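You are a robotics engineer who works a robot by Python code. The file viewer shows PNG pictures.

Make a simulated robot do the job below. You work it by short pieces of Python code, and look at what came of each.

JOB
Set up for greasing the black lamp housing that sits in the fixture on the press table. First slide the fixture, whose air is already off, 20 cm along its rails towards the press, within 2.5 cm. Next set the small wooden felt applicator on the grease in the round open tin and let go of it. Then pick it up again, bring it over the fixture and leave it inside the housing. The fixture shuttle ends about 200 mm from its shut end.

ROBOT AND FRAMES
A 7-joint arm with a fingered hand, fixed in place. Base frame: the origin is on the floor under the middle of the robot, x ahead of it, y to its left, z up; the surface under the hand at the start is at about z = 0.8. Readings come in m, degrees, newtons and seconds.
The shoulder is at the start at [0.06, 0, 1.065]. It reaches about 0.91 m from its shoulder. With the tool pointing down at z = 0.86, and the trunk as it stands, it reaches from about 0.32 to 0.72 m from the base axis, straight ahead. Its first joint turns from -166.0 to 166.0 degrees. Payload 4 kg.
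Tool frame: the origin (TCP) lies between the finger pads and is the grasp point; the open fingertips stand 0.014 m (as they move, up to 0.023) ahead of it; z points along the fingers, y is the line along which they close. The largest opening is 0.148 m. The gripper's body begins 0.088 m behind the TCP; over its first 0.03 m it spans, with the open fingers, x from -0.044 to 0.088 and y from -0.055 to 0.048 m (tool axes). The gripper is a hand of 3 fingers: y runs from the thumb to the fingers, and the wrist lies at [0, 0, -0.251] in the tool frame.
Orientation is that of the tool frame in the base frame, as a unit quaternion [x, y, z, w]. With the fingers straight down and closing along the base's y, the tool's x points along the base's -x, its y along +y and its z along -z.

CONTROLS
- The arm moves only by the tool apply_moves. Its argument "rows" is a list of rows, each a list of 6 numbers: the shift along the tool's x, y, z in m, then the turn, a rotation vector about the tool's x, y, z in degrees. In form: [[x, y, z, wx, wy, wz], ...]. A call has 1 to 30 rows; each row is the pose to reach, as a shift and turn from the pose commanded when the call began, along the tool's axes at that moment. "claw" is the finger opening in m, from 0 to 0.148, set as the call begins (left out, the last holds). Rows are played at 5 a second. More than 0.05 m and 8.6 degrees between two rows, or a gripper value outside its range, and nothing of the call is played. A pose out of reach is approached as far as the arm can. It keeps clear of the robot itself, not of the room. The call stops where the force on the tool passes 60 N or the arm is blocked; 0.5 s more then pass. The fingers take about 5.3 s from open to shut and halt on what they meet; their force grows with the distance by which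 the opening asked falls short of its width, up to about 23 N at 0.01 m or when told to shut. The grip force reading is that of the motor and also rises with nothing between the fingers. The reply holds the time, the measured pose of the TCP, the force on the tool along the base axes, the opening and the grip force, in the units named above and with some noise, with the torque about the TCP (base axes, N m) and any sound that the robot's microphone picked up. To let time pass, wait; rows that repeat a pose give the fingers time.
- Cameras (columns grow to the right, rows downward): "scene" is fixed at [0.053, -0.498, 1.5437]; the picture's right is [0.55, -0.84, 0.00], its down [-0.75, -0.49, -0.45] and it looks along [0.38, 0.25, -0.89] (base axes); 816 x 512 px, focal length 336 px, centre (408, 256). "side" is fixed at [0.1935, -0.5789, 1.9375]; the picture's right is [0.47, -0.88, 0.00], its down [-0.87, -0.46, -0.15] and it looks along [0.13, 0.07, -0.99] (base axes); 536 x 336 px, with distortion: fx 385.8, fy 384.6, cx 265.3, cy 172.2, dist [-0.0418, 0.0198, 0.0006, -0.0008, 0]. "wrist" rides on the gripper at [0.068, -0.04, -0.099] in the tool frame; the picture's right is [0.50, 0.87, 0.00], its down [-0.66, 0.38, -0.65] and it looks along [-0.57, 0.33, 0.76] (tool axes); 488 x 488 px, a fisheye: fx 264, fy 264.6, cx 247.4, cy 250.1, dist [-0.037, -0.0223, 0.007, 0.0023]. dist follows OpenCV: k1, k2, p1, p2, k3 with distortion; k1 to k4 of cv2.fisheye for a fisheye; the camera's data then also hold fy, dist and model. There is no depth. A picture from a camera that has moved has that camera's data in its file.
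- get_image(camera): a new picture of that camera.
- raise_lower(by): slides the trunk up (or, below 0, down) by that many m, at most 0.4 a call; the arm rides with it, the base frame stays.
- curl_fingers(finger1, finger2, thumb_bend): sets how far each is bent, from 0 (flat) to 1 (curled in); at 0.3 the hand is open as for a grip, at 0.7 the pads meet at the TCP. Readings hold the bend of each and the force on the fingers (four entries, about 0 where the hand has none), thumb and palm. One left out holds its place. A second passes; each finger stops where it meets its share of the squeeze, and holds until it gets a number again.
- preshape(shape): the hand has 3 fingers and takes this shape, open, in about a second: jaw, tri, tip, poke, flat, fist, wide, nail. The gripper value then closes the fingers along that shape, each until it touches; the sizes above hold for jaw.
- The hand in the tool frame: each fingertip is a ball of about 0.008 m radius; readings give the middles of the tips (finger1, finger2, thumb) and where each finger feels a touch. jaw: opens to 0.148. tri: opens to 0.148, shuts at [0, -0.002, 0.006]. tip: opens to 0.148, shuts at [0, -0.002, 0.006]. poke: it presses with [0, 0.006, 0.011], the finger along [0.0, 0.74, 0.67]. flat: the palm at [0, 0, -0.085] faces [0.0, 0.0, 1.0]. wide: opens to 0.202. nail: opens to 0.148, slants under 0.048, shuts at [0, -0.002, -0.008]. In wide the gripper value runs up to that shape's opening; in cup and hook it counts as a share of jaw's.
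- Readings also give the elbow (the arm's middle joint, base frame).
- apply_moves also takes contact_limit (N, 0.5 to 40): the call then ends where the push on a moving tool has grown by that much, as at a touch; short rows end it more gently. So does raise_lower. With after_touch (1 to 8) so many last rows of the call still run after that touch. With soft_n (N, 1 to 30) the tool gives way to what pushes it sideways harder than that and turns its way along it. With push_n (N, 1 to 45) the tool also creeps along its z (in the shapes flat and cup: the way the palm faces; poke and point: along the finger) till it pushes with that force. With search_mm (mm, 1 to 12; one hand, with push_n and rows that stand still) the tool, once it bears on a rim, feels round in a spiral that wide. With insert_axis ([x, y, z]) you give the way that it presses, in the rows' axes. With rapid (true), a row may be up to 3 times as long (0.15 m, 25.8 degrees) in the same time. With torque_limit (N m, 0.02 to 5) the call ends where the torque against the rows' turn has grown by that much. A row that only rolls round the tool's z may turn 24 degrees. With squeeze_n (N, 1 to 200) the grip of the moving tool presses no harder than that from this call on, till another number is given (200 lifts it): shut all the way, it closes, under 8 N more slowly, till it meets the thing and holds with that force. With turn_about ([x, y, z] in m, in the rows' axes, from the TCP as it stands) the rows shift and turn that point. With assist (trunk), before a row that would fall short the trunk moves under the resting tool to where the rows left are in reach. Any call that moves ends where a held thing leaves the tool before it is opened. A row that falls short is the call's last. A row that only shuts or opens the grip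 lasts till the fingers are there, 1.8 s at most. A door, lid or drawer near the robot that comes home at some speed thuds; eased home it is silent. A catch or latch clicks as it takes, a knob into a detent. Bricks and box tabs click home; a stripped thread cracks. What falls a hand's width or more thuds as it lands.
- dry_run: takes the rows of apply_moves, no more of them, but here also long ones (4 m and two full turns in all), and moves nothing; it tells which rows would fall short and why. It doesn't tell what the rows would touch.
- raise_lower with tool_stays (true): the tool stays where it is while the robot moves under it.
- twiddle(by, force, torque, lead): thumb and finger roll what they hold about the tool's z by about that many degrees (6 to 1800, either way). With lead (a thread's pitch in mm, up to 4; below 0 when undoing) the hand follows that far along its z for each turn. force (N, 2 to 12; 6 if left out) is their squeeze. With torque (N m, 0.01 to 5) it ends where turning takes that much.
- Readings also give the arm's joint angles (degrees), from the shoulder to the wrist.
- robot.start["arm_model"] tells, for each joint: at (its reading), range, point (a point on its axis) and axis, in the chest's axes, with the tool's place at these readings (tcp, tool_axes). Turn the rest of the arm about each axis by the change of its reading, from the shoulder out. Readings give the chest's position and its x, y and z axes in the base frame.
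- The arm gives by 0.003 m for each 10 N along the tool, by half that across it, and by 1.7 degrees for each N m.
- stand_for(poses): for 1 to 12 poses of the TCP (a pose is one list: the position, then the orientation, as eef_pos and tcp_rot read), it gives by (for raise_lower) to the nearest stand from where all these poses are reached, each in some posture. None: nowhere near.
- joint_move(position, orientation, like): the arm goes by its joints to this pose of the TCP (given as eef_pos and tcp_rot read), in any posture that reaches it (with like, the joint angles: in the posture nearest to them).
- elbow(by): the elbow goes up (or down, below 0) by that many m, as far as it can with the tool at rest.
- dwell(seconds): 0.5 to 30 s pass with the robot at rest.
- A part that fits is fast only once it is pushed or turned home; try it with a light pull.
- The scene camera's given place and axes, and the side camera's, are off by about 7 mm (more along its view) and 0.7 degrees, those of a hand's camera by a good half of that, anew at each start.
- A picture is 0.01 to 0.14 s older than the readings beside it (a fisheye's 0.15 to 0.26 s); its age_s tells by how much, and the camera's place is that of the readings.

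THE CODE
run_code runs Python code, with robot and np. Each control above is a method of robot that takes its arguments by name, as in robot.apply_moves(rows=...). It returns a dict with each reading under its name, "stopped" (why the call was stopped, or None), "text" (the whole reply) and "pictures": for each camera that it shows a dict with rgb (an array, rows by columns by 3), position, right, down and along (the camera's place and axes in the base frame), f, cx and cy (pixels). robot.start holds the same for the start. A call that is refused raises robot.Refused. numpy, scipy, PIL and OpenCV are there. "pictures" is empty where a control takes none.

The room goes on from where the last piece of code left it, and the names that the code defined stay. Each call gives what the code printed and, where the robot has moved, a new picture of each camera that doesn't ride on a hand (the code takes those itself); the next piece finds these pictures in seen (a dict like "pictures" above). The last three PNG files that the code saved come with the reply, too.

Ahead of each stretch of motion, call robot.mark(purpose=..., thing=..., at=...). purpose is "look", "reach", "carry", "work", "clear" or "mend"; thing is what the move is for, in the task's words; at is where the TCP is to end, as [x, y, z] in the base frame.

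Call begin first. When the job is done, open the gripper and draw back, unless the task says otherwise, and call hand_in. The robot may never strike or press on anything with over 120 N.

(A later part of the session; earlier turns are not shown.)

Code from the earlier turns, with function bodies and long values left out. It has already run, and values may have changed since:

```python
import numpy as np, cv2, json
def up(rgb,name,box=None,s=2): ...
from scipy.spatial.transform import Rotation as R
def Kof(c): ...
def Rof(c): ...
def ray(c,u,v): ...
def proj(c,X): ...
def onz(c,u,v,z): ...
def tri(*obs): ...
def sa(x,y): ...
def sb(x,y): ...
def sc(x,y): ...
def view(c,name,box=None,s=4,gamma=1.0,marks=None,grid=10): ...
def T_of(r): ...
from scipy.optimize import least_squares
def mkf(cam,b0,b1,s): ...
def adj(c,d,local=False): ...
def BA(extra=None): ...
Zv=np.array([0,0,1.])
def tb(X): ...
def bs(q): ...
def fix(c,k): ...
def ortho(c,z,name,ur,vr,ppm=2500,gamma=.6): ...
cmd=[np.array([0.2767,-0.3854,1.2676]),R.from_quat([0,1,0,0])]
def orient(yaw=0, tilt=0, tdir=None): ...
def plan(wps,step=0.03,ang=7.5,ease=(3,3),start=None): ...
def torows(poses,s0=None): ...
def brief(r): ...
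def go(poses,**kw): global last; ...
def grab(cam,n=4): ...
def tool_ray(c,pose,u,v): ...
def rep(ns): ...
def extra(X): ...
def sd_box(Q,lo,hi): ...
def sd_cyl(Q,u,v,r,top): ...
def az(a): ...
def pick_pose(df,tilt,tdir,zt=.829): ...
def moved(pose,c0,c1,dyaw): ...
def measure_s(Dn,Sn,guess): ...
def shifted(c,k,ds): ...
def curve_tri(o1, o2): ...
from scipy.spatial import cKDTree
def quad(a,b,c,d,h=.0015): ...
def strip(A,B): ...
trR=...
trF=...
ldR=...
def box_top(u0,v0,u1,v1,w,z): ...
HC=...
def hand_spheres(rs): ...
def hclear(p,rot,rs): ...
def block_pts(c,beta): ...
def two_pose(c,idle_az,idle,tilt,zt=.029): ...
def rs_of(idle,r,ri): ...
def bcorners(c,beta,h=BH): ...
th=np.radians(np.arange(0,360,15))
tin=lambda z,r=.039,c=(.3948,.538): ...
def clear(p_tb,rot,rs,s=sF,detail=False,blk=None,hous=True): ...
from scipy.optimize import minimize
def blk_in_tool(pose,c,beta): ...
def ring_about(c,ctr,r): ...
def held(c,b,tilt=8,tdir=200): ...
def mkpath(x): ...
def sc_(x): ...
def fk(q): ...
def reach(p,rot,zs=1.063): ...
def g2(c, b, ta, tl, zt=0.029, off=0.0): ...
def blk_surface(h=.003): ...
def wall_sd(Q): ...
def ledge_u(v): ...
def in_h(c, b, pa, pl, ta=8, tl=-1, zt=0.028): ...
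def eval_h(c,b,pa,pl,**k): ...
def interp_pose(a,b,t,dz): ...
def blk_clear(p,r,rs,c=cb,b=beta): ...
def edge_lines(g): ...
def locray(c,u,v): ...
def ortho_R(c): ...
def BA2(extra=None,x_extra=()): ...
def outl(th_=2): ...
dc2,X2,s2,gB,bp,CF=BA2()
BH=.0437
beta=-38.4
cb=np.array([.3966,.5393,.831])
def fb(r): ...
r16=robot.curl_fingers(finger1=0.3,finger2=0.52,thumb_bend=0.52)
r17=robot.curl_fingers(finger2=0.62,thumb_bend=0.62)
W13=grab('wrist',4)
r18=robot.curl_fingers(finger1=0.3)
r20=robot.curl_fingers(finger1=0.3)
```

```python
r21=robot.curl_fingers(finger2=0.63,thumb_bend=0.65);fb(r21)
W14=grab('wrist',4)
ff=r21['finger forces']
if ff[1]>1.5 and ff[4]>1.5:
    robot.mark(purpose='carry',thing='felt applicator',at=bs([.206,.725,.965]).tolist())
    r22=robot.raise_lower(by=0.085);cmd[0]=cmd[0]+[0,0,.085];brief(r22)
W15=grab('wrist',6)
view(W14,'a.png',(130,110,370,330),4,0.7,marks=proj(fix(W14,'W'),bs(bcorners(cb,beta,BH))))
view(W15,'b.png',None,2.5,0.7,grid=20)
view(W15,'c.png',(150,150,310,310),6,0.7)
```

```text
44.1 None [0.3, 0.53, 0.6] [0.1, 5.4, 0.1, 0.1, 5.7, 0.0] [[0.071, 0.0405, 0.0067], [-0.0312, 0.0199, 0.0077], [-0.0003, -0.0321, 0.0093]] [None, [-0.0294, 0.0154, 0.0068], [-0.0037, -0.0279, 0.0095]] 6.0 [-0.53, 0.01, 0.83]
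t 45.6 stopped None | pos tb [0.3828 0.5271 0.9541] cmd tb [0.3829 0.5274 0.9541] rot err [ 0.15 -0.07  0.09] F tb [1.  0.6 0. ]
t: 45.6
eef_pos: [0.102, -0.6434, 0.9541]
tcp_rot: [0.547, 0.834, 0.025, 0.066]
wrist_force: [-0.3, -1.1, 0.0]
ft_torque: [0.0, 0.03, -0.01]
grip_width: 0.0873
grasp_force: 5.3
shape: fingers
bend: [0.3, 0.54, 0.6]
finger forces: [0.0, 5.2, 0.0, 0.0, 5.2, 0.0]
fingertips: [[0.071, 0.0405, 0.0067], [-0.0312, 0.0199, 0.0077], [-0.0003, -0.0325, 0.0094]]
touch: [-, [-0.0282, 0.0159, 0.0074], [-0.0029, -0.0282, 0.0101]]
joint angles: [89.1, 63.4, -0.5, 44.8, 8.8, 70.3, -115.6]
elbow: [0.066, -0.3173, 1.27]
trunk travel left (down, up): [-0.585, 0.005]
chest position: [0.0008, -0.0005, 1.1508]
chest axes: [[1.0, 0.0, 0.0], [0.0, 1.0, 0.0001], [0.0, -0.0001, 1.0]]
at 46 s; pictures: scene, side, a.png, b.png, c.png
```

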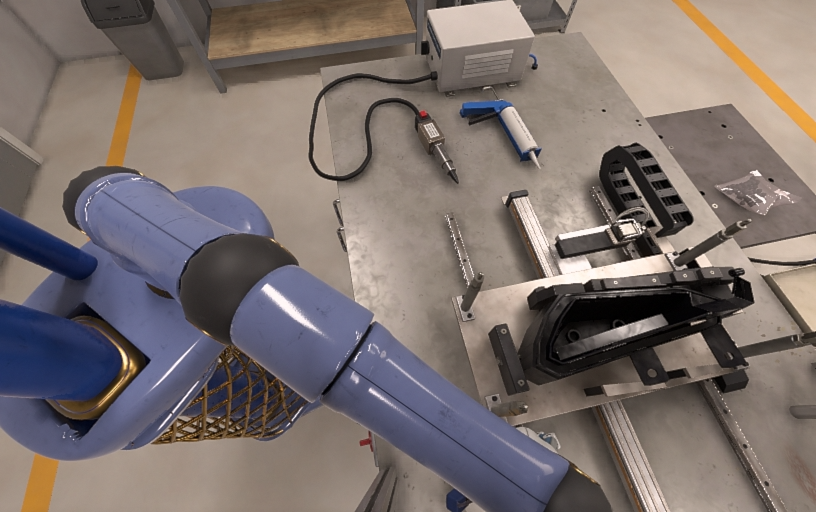

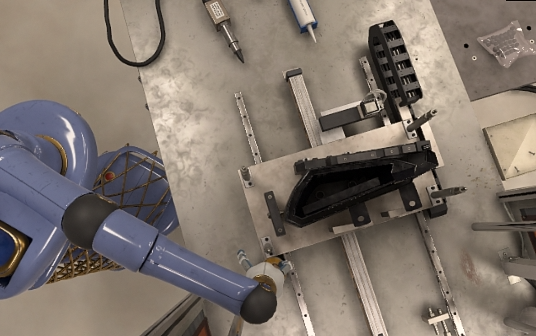

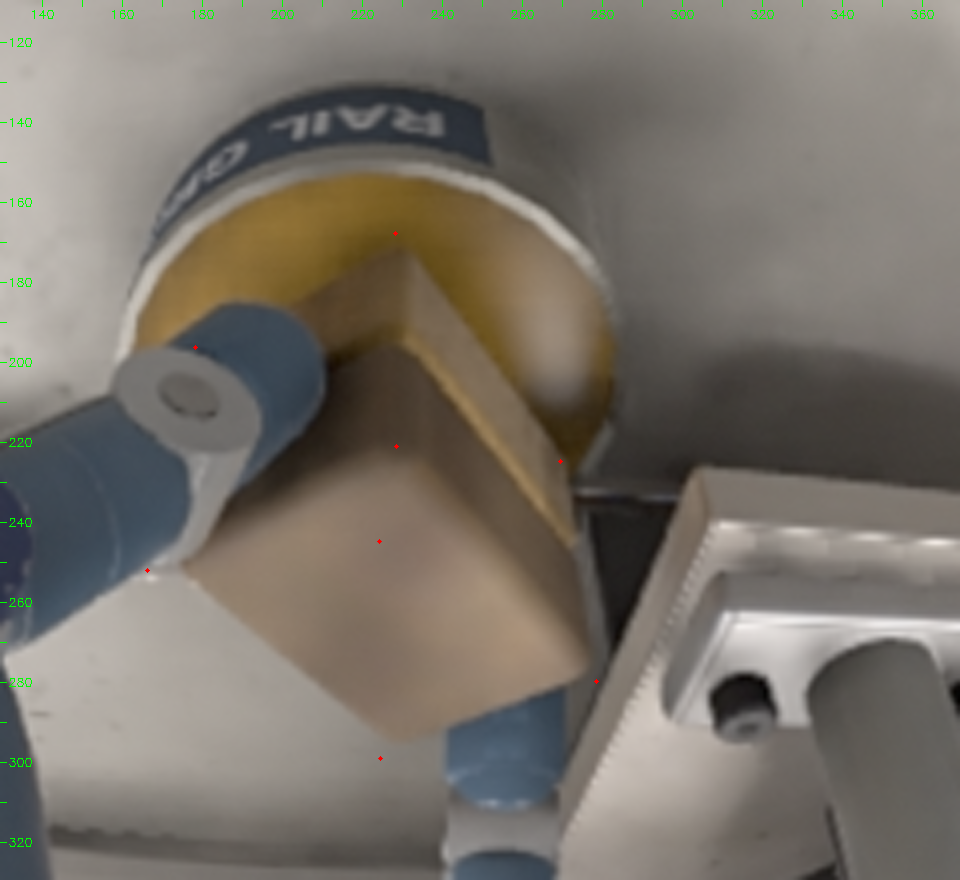

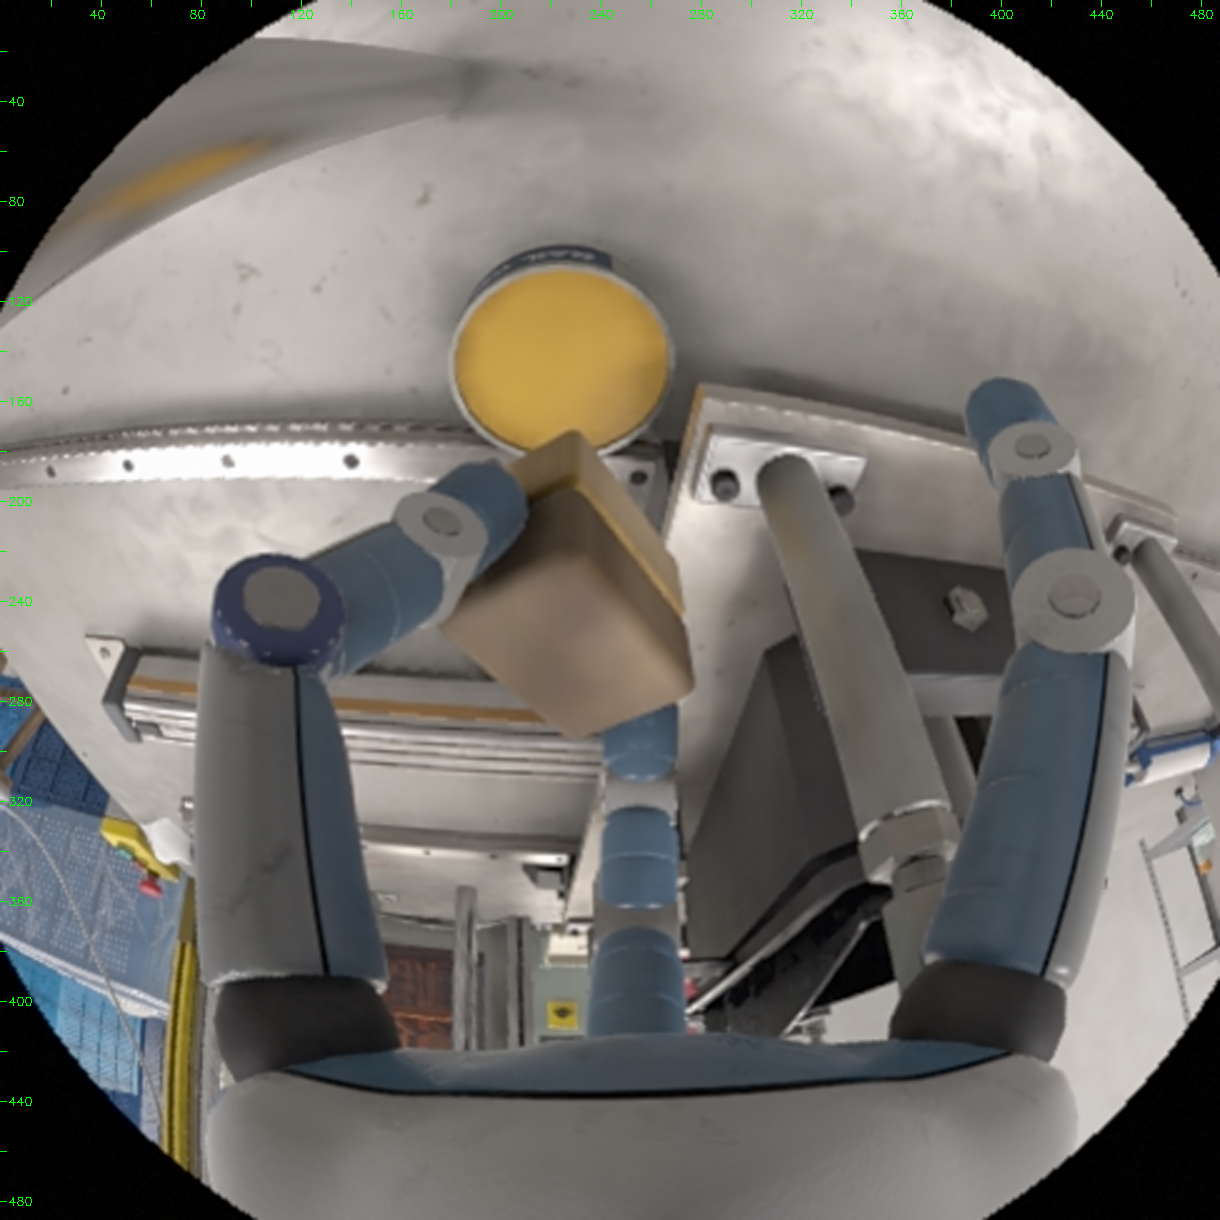

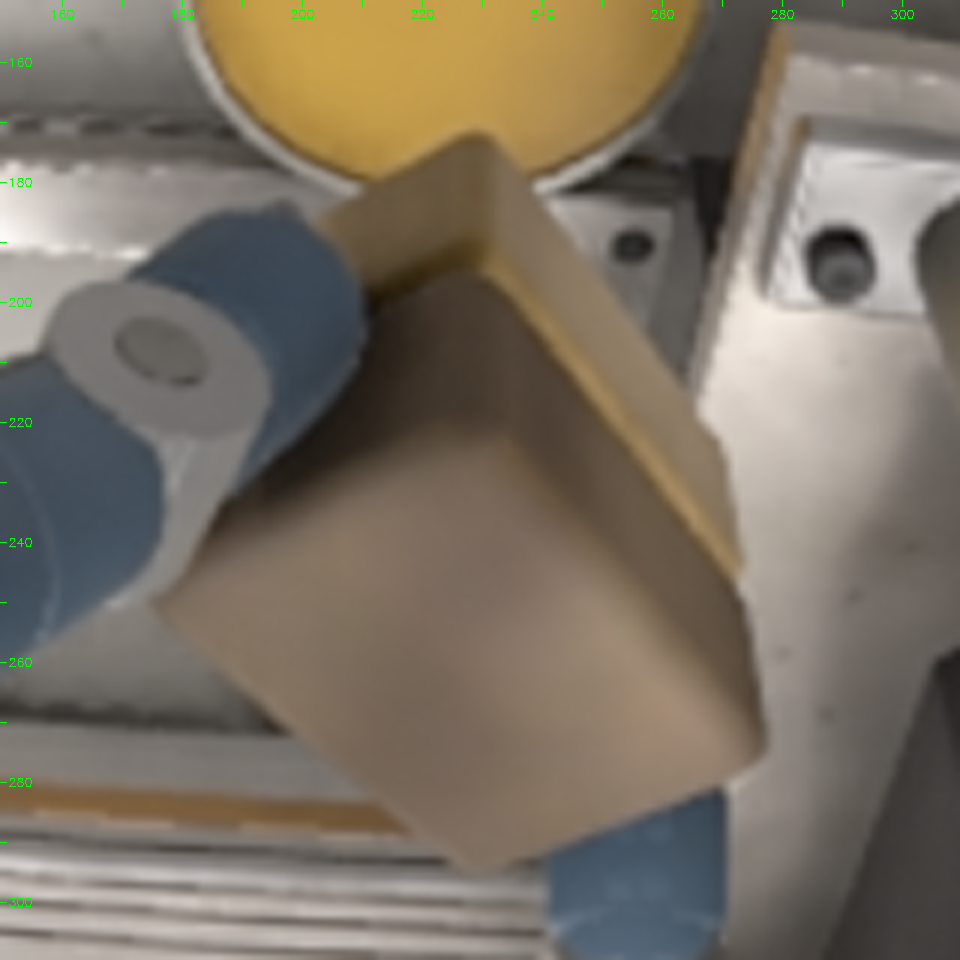

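```python
Q15=mkf('W15',150,150,6)
def Bframe(b): return R.from_matrix(bs(np.array([az(b),-az(b+90),[0,0,1]])).T)
print(np.linalg.det(bs(np.array([az(0),-az(90),[0,0,1]]))))
flip=np.array([1,-1,1])
def fit_block(c,f,E_,p0_,R0_,sp=.004,sr=3):
    EL=edge_lines(gB);rays=[(e,ray(c,*f(*p)[1:])) for e,ps in E_.items() for p in ps]
    def res(x):
        p=p0_+x[:3];r=R0_*R.from_rotvec(x[3:]);o=[]
        for e,(oo,d) in rays:
            q=p+r.apply(np.array(EL[e][0])*flip);n=np.cross(q-oo,r.apply(np.eye(3)[EL[e][1]]));o.append(d@n/np.linalg.norm(n)*264/.5)
        return np.r_[o,x[:3]/sp,np.degrees(x[3:])/sr]
    o=least_squares(res,np.zeros(6),x_scale=.01);print('fit',o.cost,tb(o.x[:3]),np.degrees(o.x[3:]))
    return p0_+o.x[:3],R0_*R.from_rotvec(o.x[3:])
p22,R22=T_of(r22)
bpW,bRW=fit_block(fix(W15,'W'),Q15,{'bn':[(395,295),(445,270)],'bs':[(540,338),(700,540)],'tb':[(210,655),(420,840)],'tf':[(540,853),(700,791)],'vf':[(748,620),(763,720)],'fs':[(545,203),(690,398)],'fn':[(430,149),(345,200)]},bs(cb+[0,0,.086]),Bframe(beta),sp=np.array([.004,.004,.001]),sr=np.array([1.5,1.5,3]))
Bt=(R22.inv().apply(bpW-p22),R22.inv()*bRW);print(Bt[0],Bt[1].as_matrix())
print('tips in block',Bt[1].inv().apply(np.array(r22['fingertips'])-Bt[0]))
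# update housing by the refit
sh=np.array([.001,0,0]);HC2={k:v+sh for k,v in HC.items()};HT={k:cKDTree(v) for k,v in HC2.items()};trR_=np.array(trR)+sh;trF_=np.array(trF)+sh
def ledge_u(v): return .2511+(v-.657)*(.2333-.2511)/(.8684-.657)
ring2d=[np.array([sx*(.025-.003),sy*(.0175-.003)])+.003*np.array([np.cos(t),np.sin(t)]) for (sx,sy),t0 in zip([(1,1),(-1,1),(-1,-1),(1,-1)],[0,90,180,270]) for t in np.radians(t0+np.array([0,45,90]))]
ring2d+= [np.array([0,.0175]),np.array([0,-.0175]),np.array([-.025,0]),np.array([-.025,.007]),np.array([-.025,-.007]),np.array([-.02,-.007]),np.array([-.015,-.007])]
BL=np.array([[*p,z] for p in ring2d for z in np.linspace(0,.043,12)])
blk=Bt[0]+Bt[1].apply(BL)
def tool_for(c,b,pa,pl):
    Rb=R.from_rotvec([0,0,-np.radians(b)])*R.from_rotvec(np.cross(Zv,bs([pl,-pa,0]))*np.pi/180)*Bframe(0)
    rot=Rb*Bt[1].inv();return np.array(c)-tb(rot.apply(Bt[0])),rot
def ev(c,b,pa,pl,ro=(.082,.040,.037)):
    p,r=tool_for(c,b,pa,pl);Q=p+tb(r.apply(blk));h=hclear(p,r,list(ro))
    lo=Q[(Q[:,2]<.956)&(Q[:,2]>.925)];ins=Q[Q[:,2]<1.0];boss=Q[np.hypot(Q[:,0]-.2318,Q[:,1]-.7152)<.012]
    return dict(reach=reach(p,r,1.15),wall=wall_sd(ins).min() if len(ins) else .05,ledge=(ledge_u(lo[:,1])-lo[:,0]).min() if len(lo) else .05,boss=boss[:,2].min()-.919 if len(boss) else .05,floor=Q[:,2].min()-.908,hand=min(v[0] for v in h.values())),h
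for z in [.95,.94,.932,.925,.918]:
    best=None
    for V0 in [.735,.75]:
        def f(x):
            e,_=ev([x[0]/1000,x[1]/1000,z],*x[2:]);return -min(e['wall'],e['ledge'],e['hand']-.002,(.655-e['reach']))*1000
        o=minimize(f,[224,V0*1000,-1,12,0],method='Nelder-Mead',options=dict(maxfev=500,initial_simplex=np.array([224,V0*1000,-1,12,0])+np.vstack([np.zeros(5),3*np.eye(5)])))
        if best is None or o.fun<best.fun:best=o
    x=best.x;e,h=ev([x[0]/1000,x[1]/1000,z],*x[2:]);print(z,x,{k:round(float(v),4) for k,v in e.items()},{k:v for k,v in h.items() if v[0]<.012})
```

```text
0.9999999999999999
fit 8.581142252176688 [-0.0037  0.0019 -0.0019] [-0.3704 -2.9875  1.7399]
[-0.0135 -0.0087  0.0396] [[-0.4724  0.8799 -0.0519]
 [ 0.877   0.4751  0.0719]
 [ 0.0879 -0.0115 -0.9961]]
tips in block [[ 0.0003  0.0981  0.0319]
 [ 0.0306 -0.0016  0.0347]
 [-0.0298  0.0007  0.0277]]
0.95 [223.6864 733.8586  -3.113   15.491   -0.4137] {'reach': 0.6438, 'wall': 0.0034, 'ledge': 0.0034, 'boss': 0.0243, 'floor': 0.0352, 'hand': 0.0054} {'trail': (0.0054, 'th'), 'flange': (0.0054, 'th')}
0.94 [224.0487 734.5959  -4.1377  15.407    3.2894] {'reach': 0.6529, 'wall': 0.0021, 'ledge': 0.0021, 'boss': 0.0135, 'floor': 0.0245, 'hand': 0.0042} {'trail': (0.0042, 'th'), 'flange': (0.0042, 'th'), 'ledge': (0.0112, 'th')}
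0.932 [225.5817 737.6103  -4.6881  13.5806  -1.0295] {'reach': 0.6538, 'wall': 0.0012, 'ledge': 0.0012, 'boss': 0.007, 'floor': 0.0179, 'hand': 0.0032} {'trail': (0.0032, 'th'), 'flange': (0.0032, 'th'), 'ledge': (0.009, 'th'), 'sup': (0.008, 'f1')}
0.925 [226.2397 738.2634  -5.07    13.3876  -1.2665] {'reach': 0.6545, 'wall': 0.0005, 'ledge': 0.0005, 'boss': 0.0001, 'floor': 0.0109, 'hand': 0.0025} {'trail': (0.0025, 'th'), 'flange': (0.0036, 'th'), 'ledge': (0.0062, 'th'), 'sup': (0.0054, 'f1')}
0.918 [226.8776 740.2557  -4.8918  13.7349  -1.1279] {'reach': 0.6549, 'wall': -0.0002, 'ledge': -0.0002, 'boss': -0.0071, 'floor': 0.0038, 'hand': 0.0018} {'trail': (0.0018, 'th'), 'flange': (0.0044, 'th'), 'ledge': (0.0032, 'th'), 'sup': (0.0031, 'f1')}
at 46 s; pictures: none, as the robot has not moved
```

```python
rs2=[.082,.037,.033]
w=[tool_for([.392,.541,.975],-39,1,-2),tool_for([.383,.556,1.035],-33,5,-7),tool_for([.33,.63,1.066],-20,12,-7),tool_for([.252,.713,1.058],-7,16.5,-2),tool_for([.228,.732,1.018],-3.5,16,-.5),tool_for([.2237,.7338,.975],-3.3,15.5,-.5)]
pH=plan([(bs(p),r) for p,r in w],step=.022,ang=6,ease=(2,4));print(len(pH))
def allclear(p,r,rs,b=True):
    a=clear(p,r,rs,blk=blk if b else None,detail=True,hous=False);h={k:v for k,v in hclear(p,r,rs).items() if v[0]<.025}
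    if b:
        Q=p+tb(r.apply(blk));h.update({'b_'+k:round(float(t.query(Q)[0].min()),4) for k,t in HT.items() if t.query(Q)[0].min()<.025})
    return {**a,**h}
for p,r in pH: print(tb(p),round(reach(tb(p),r,1.15),3),allclear(tb(p),r,rs2))
print(robot.dry_run(rows=torows(pH+[(bs(x[0]),x[1]) for x in [tool_for([.2262,.738,.925],-5,13.8,-1.2)]]))['text'])
```

```text
23
[0.3829 0.5274 0.9613] 0.637 {'postNL': (0.0158, 'body'), 'rod': (0.0149, 'cam')}
[0.3824 0.5274 0.9756] 0.637 {'postNL': (0.0228, 'body'), 'rod': (0.0166, 'cam')}
[0.3812 0.5275 0.9971] 0.637 {'rod': (0.0199, 'cam')}
[0.3795 0.5276 1.0185] 0.637 {'rod': (0.0239, 'cam')}
[0.3768 0.5301 1.0396] 0.633 {'postNL': (0.0288, 'blk')}
[0.3726 0.5349 1.0601] 0.627 {'postNL': (0.0277, 'blk')}
[0.3645 0.5445 1.0772] 0.622 {'postNL': (0.0289, 'blk')}
[0.3533 0.5597 1.0874] 0.622 {'postNL': (0.029, 'blk')}
[0.3415 0.5762 1.0944] 0.624 {'postNL': (0.0266, 'blk')}
[0.3292 0.5931 1.0993] 0.627 {}
[0.3162 0.6101 1.1017] 0.63 {}
[0.3025 0.6266 1.1016] 0.633 {}
[0.2884 0.6428 1.101 ] 0.637 {}
[0.274  0.6587 1.1   ] 0.641 {}
[0.2594 0.6744 1.0985] 0.645 {}
[0.2444 0.6896 1.0963] 0.649 {}
[0.2295 0.7035 1.0903] 0.653 {}
[0.2188 0.7128 1.0743] 0.654 {}
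[0.212  0.718  1.0548] 0.653 {'b_lead': 0.0244}
[0.2093 0.7194 1.0379] 0.65 {'b_trail': 0.0134, 'b_flange': 0.0134}
[0.2081 0.72   1.025 ] 0.648 {'trail': (0.0225, 'th'), 'flange': (0.0225, 'th'), 'b_trail': 0.0093, 'b_flange': 0.0108}
[0.2077 0.7202 1.0165] 0.647 {'trail': (0.0184, 'th'), 'flange': (0.0184, 'th'), 'b_trail': 0.0076, 'b_flange': 0.0108, 'b_ledge': 0.0195}
[0.2076 0.7202 1.0122] 0.647 {'trail': (0.0166, 'th'), 'flange': (0.0166, 'th'), 'b_trail': 0.007, 'b_flange': 0.0109, 'b_ledge': 0.0154}
every row is in reach
fingertips at the last pose, as now bent (base frame): [[0.42, -0.601, 0.955], [0.379, -0.696, 0.966], [0.335, -0.657, 0.945]]
at 46 s; pictures: scene, side
```

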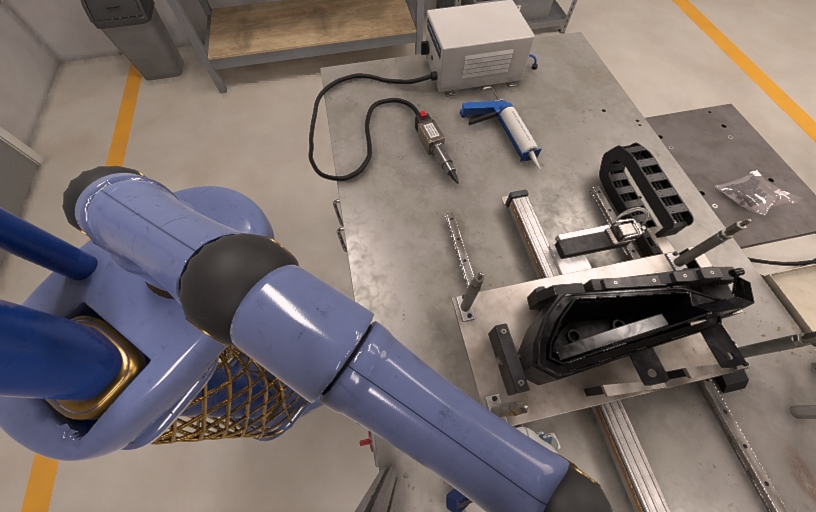

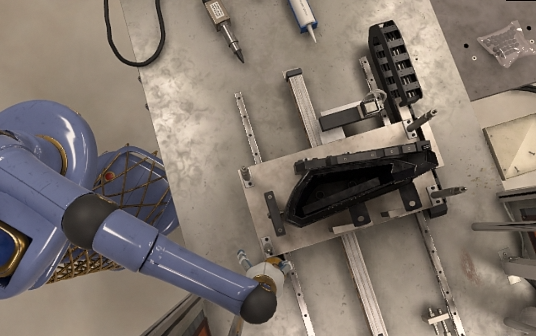

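```python
w[-1]=tool_for([.2245,.7338,.978],-3.3,15.5,-.5)
pH=plan([(bs(p),r) for p,r in w],step=.022,ang=6,ease=(2,4))
robot.mark(purpose='carry',thing='felt applicator',at=bs(tool_for([.2262,.738,.925],-5,13.8,-1.2)[0]).tolist())
r23=go(pH)
W16=grab('wrist',8);S16=grab('scene');D16=grab('side')
def hmarks():
    pts=[[ledge_u(v),v,.954] for v in np.arange(.657,.869,.015)]+[[.2318+.012*np.cos(t),.7152+.012*np.sin(t),.919] for t in th[::2]]+list(trR_)+list(trF_)+list(np.array(ldR)+sh)
    return bs(np.array(pts))
def bmarks(r_):
    p,r=T_of(r_);return p+r.apply(Bt[0]+Bt[1].apply(np.array([[i*.025,j*.0175,z] for i in(-1,1) for j in (-1,1) for z in (0,.0233,BH)])))
view(W16,'a.png',None,2.5,0.5,marks=proj(fix(W16,'W'),np.vstack([hmarks(),bmarks(r23)])),grid=20)
view(W16,'b.png',(130,110,330,310),6,0.45,marks=proj(fix(W16,'W'),np.vstack([hmarks()])))
view(D16,'c.png',(278,140,418,235),9,0.5,marks=proj(fix(D16,'D'),bmarks(r23)))
```

```text
t 50.8 stopped None | pos tb [0.2082 0.7204 1.0152] cmd tb [0.2084 0.7202 1.0152] rot err [ 0.19 -0.17 -0.06] F tb [-0.7  0.   0. ]
t: 50.8
eef_pos: [0.3622, -0.6566, 1.0152]
tcp_rot: [0.773, 0.609, 0.023, 0.177]
wrist_force: [0.5, 0.5, 0.0]
ft_torque: [-0.01, 0.02, 0.0]
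grip_width: 0.0873
grasp_force: 5.1
shape: fingers
bend: [0.3, 0.54, 0.6]
finger forces: [0.0, 5.1, 0.0, 0.0, 5.3, 0.0]
fingertips: [[0.071, 0.0405, 0.0067], [-0.0312, 0.0199, 0.0077], [-0.0003, -0.0325, 0.0094]]
touch: [-, [-0.0277, 0.0163, 0.0077], [-0.0028, -0.0281, 0.009]]
joint angles: [66.5, 63.2, -5.0, 36.8, 14.2, 61.8, -59.0]
elbow: [0.1826, -0.2942, 1.2707]
joints allow a turn about the tool's z of: [240.0, -120.0]
trunk travel left (down, up): [-0.585, 0.005]
chest position: [0.0008, -0.0005, 1.1508]
chest axes: [[1.0, 0.0, 0.0], [0.0, 1.0, 0.0001], [0.0, -0.0001, 1.0]]
at 51 s; pictures: scene, side, a.png, b.png, c.png
```

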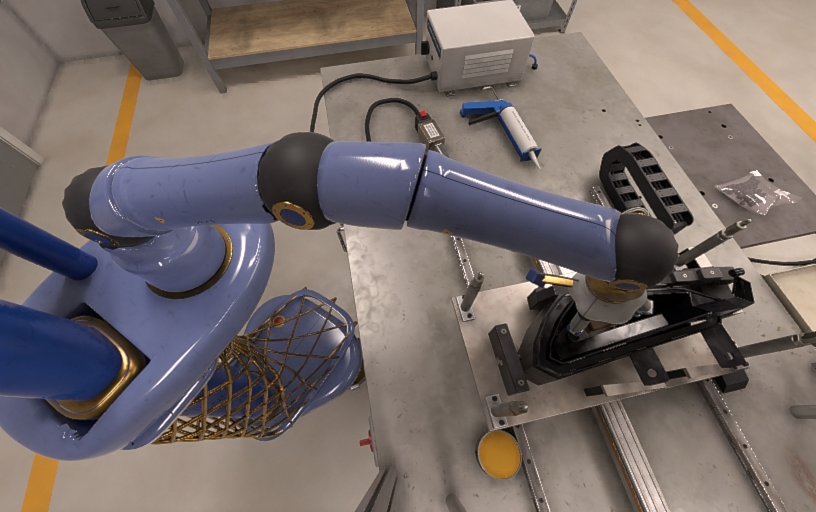

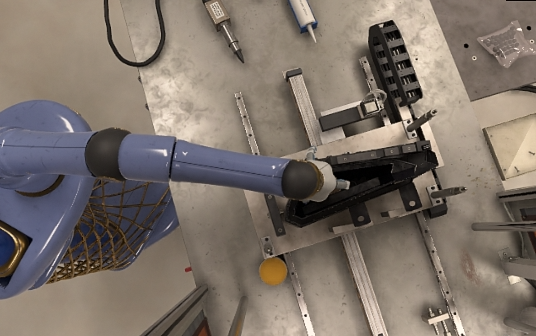

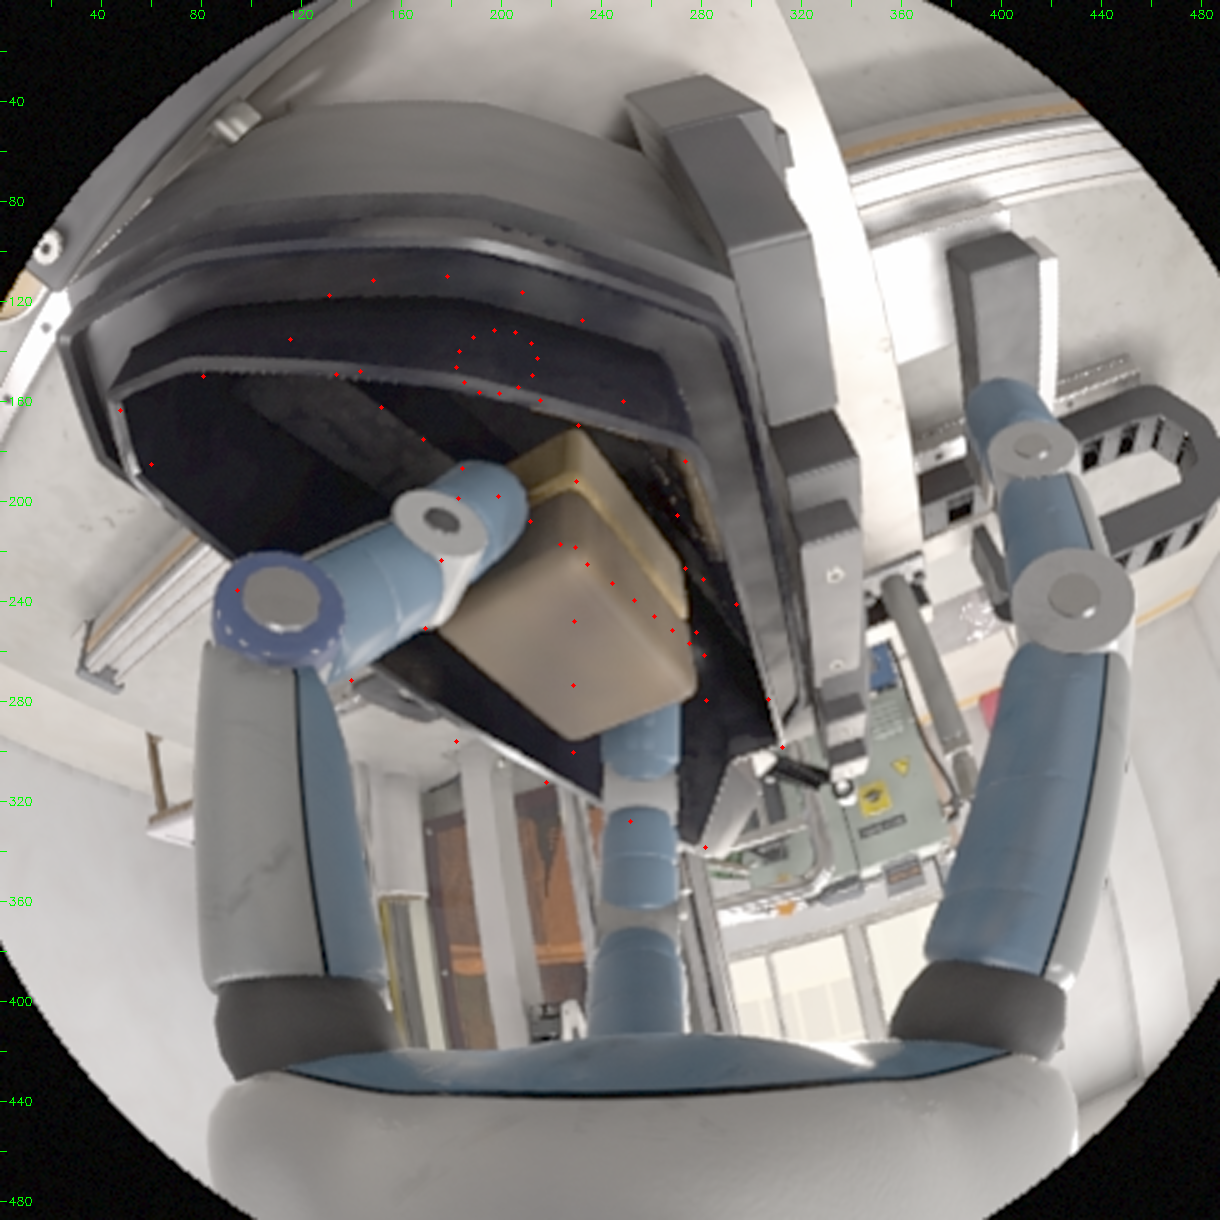

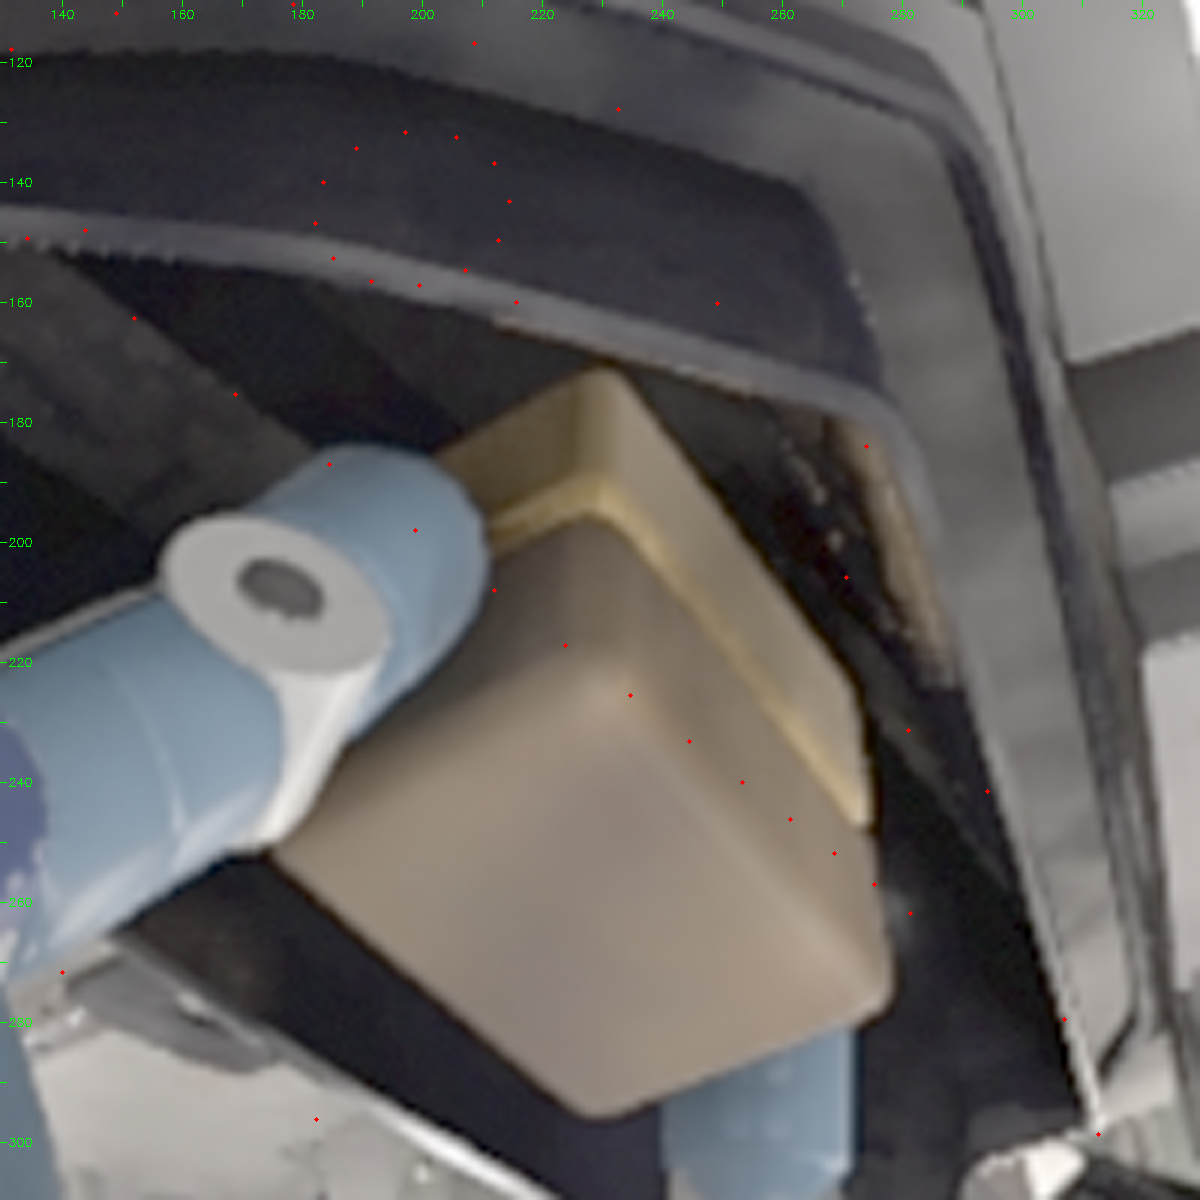

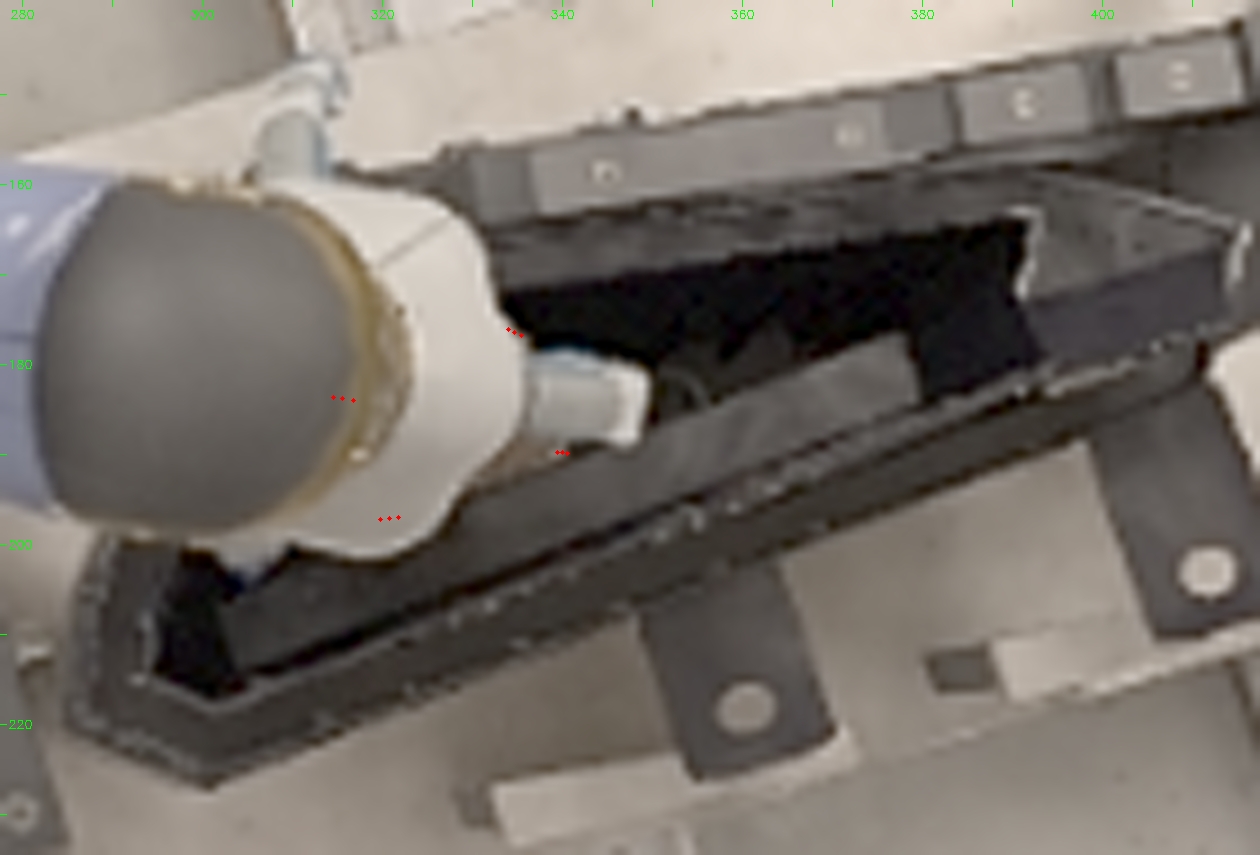

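```python
tab=np.array([[.978,.2245,.7338,-3.3,15.5,-.5],[.968,.2241,.7338,-3.3,15.5,-.5],[.958,.2239,.7342,-3.4,15.4,-.5],[.950,.2239,.735,-3.5,15.1,-.5],[.944,.2243,.736,-3.9,14.7,-.7],[.938,.2249,.737,-4.3,14.3,-.9],[.932,.2256,.738,-4.7,13.9,-1],[.925,.2262,.7387,-5,13.8,-1.2],[.918,.2268,.7402,-5,13.8,-1.2]])[::-1]
def at_z(z):
    v=[np.interp(z,tab[:,0],tab[:,i]) for i in range(1,6)];return tool_for([v[0],v[1],z],*v[2:])
zs=[.974,.969,.964,.959,.954,.949,.9445,.9405,.937,.934,.931,.9285,.926,.924,.922]
pI=[(bs(p),r) for p,r in map(at_z,zs)]
robot.mark(purpose='carry',thing='felt applicator',at=pI[-2][0].tolist())
r24=go(pI,contact_limit=2.5)
p,r=T_of(r24);print('block bottom',tb(p+r.apply(Bt[0])))
W17=grab('wrist',8);S17=grab('scene');D17=grab('side')
view(W17,'a.png',None,2.5,0.5,marks=proj(fix(W17,'W'),np.vstack([hmarks(),bmarks(r24)])),grid=20)
view(S17,'b.png',(520,250,720,390),6,0.45)
view(D17,'c.png',(278,140,418,235),9,0.5,marks=proj(fix(D17,'D'),bmarks(r24)))
```

```text
t 54.4 stopped stopped in row 15: the force on the tool changed by as much as was asked; the commanded pose now lies on the row's line, as far along as the tool got | pos tb [0.2094 0.7254 0.9648] cmd tb [0.2094 0.7254 0.9648] rot err [0. 0. 0.] F tb [-0.4 -0.1  0.8]
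t: 54.4
eef_pos: [0.3649, -0.661, 0.9648]
tcp_rot: [0.766, 0.621, 0.013, 0.166]
wrist_force: [0.2, 0.4, 0.8]
ft_torque: [0.01, 0.02, 0.01]
grip_width: 0.0869
grasp_force: 5.5
shape: fingers
bend: [0.3, 0.53, 0.6]
finger forces: [0.0, 5.2, 0.0, 0.0, 5.1, 0.0]
fingertips: [[0.071, 0.0405, 0.0067], [-0.0325, 0.0205, 0.0076], [-0.0003, -0.0326, 0.0091]]
touch: [-, [-0.0288, 0.0162, 0.0072], [-0.0032, -0.0269, 0.0096]]
joint angles: [66.2, 69.5, -5.1, 32.9, 13.3, 60.3, -60.2]
elbow: [0.1905, -0.3007, 1.2314]
joints allow a turn about the tool's z of: [240.0, -120.0]
trunk travel left (down, up): [-0.586, 0.004]
chest position: [0.0008, -0.0005, 1.1508]
chest axes: [[1.0, 0.0, 0.0], [0.0, 1.0, 0.0001], [0.0, -0.0001, 1.0]]
stopped in row 15: the force on the tool changed by as much as was asked; the commanded pose now lies on the row's line, as far along as the tool got
block bottom [0.2258 0.7385 0.9276]
at 54 s; pictures: scene, side, a.png, b.png, c.png
```

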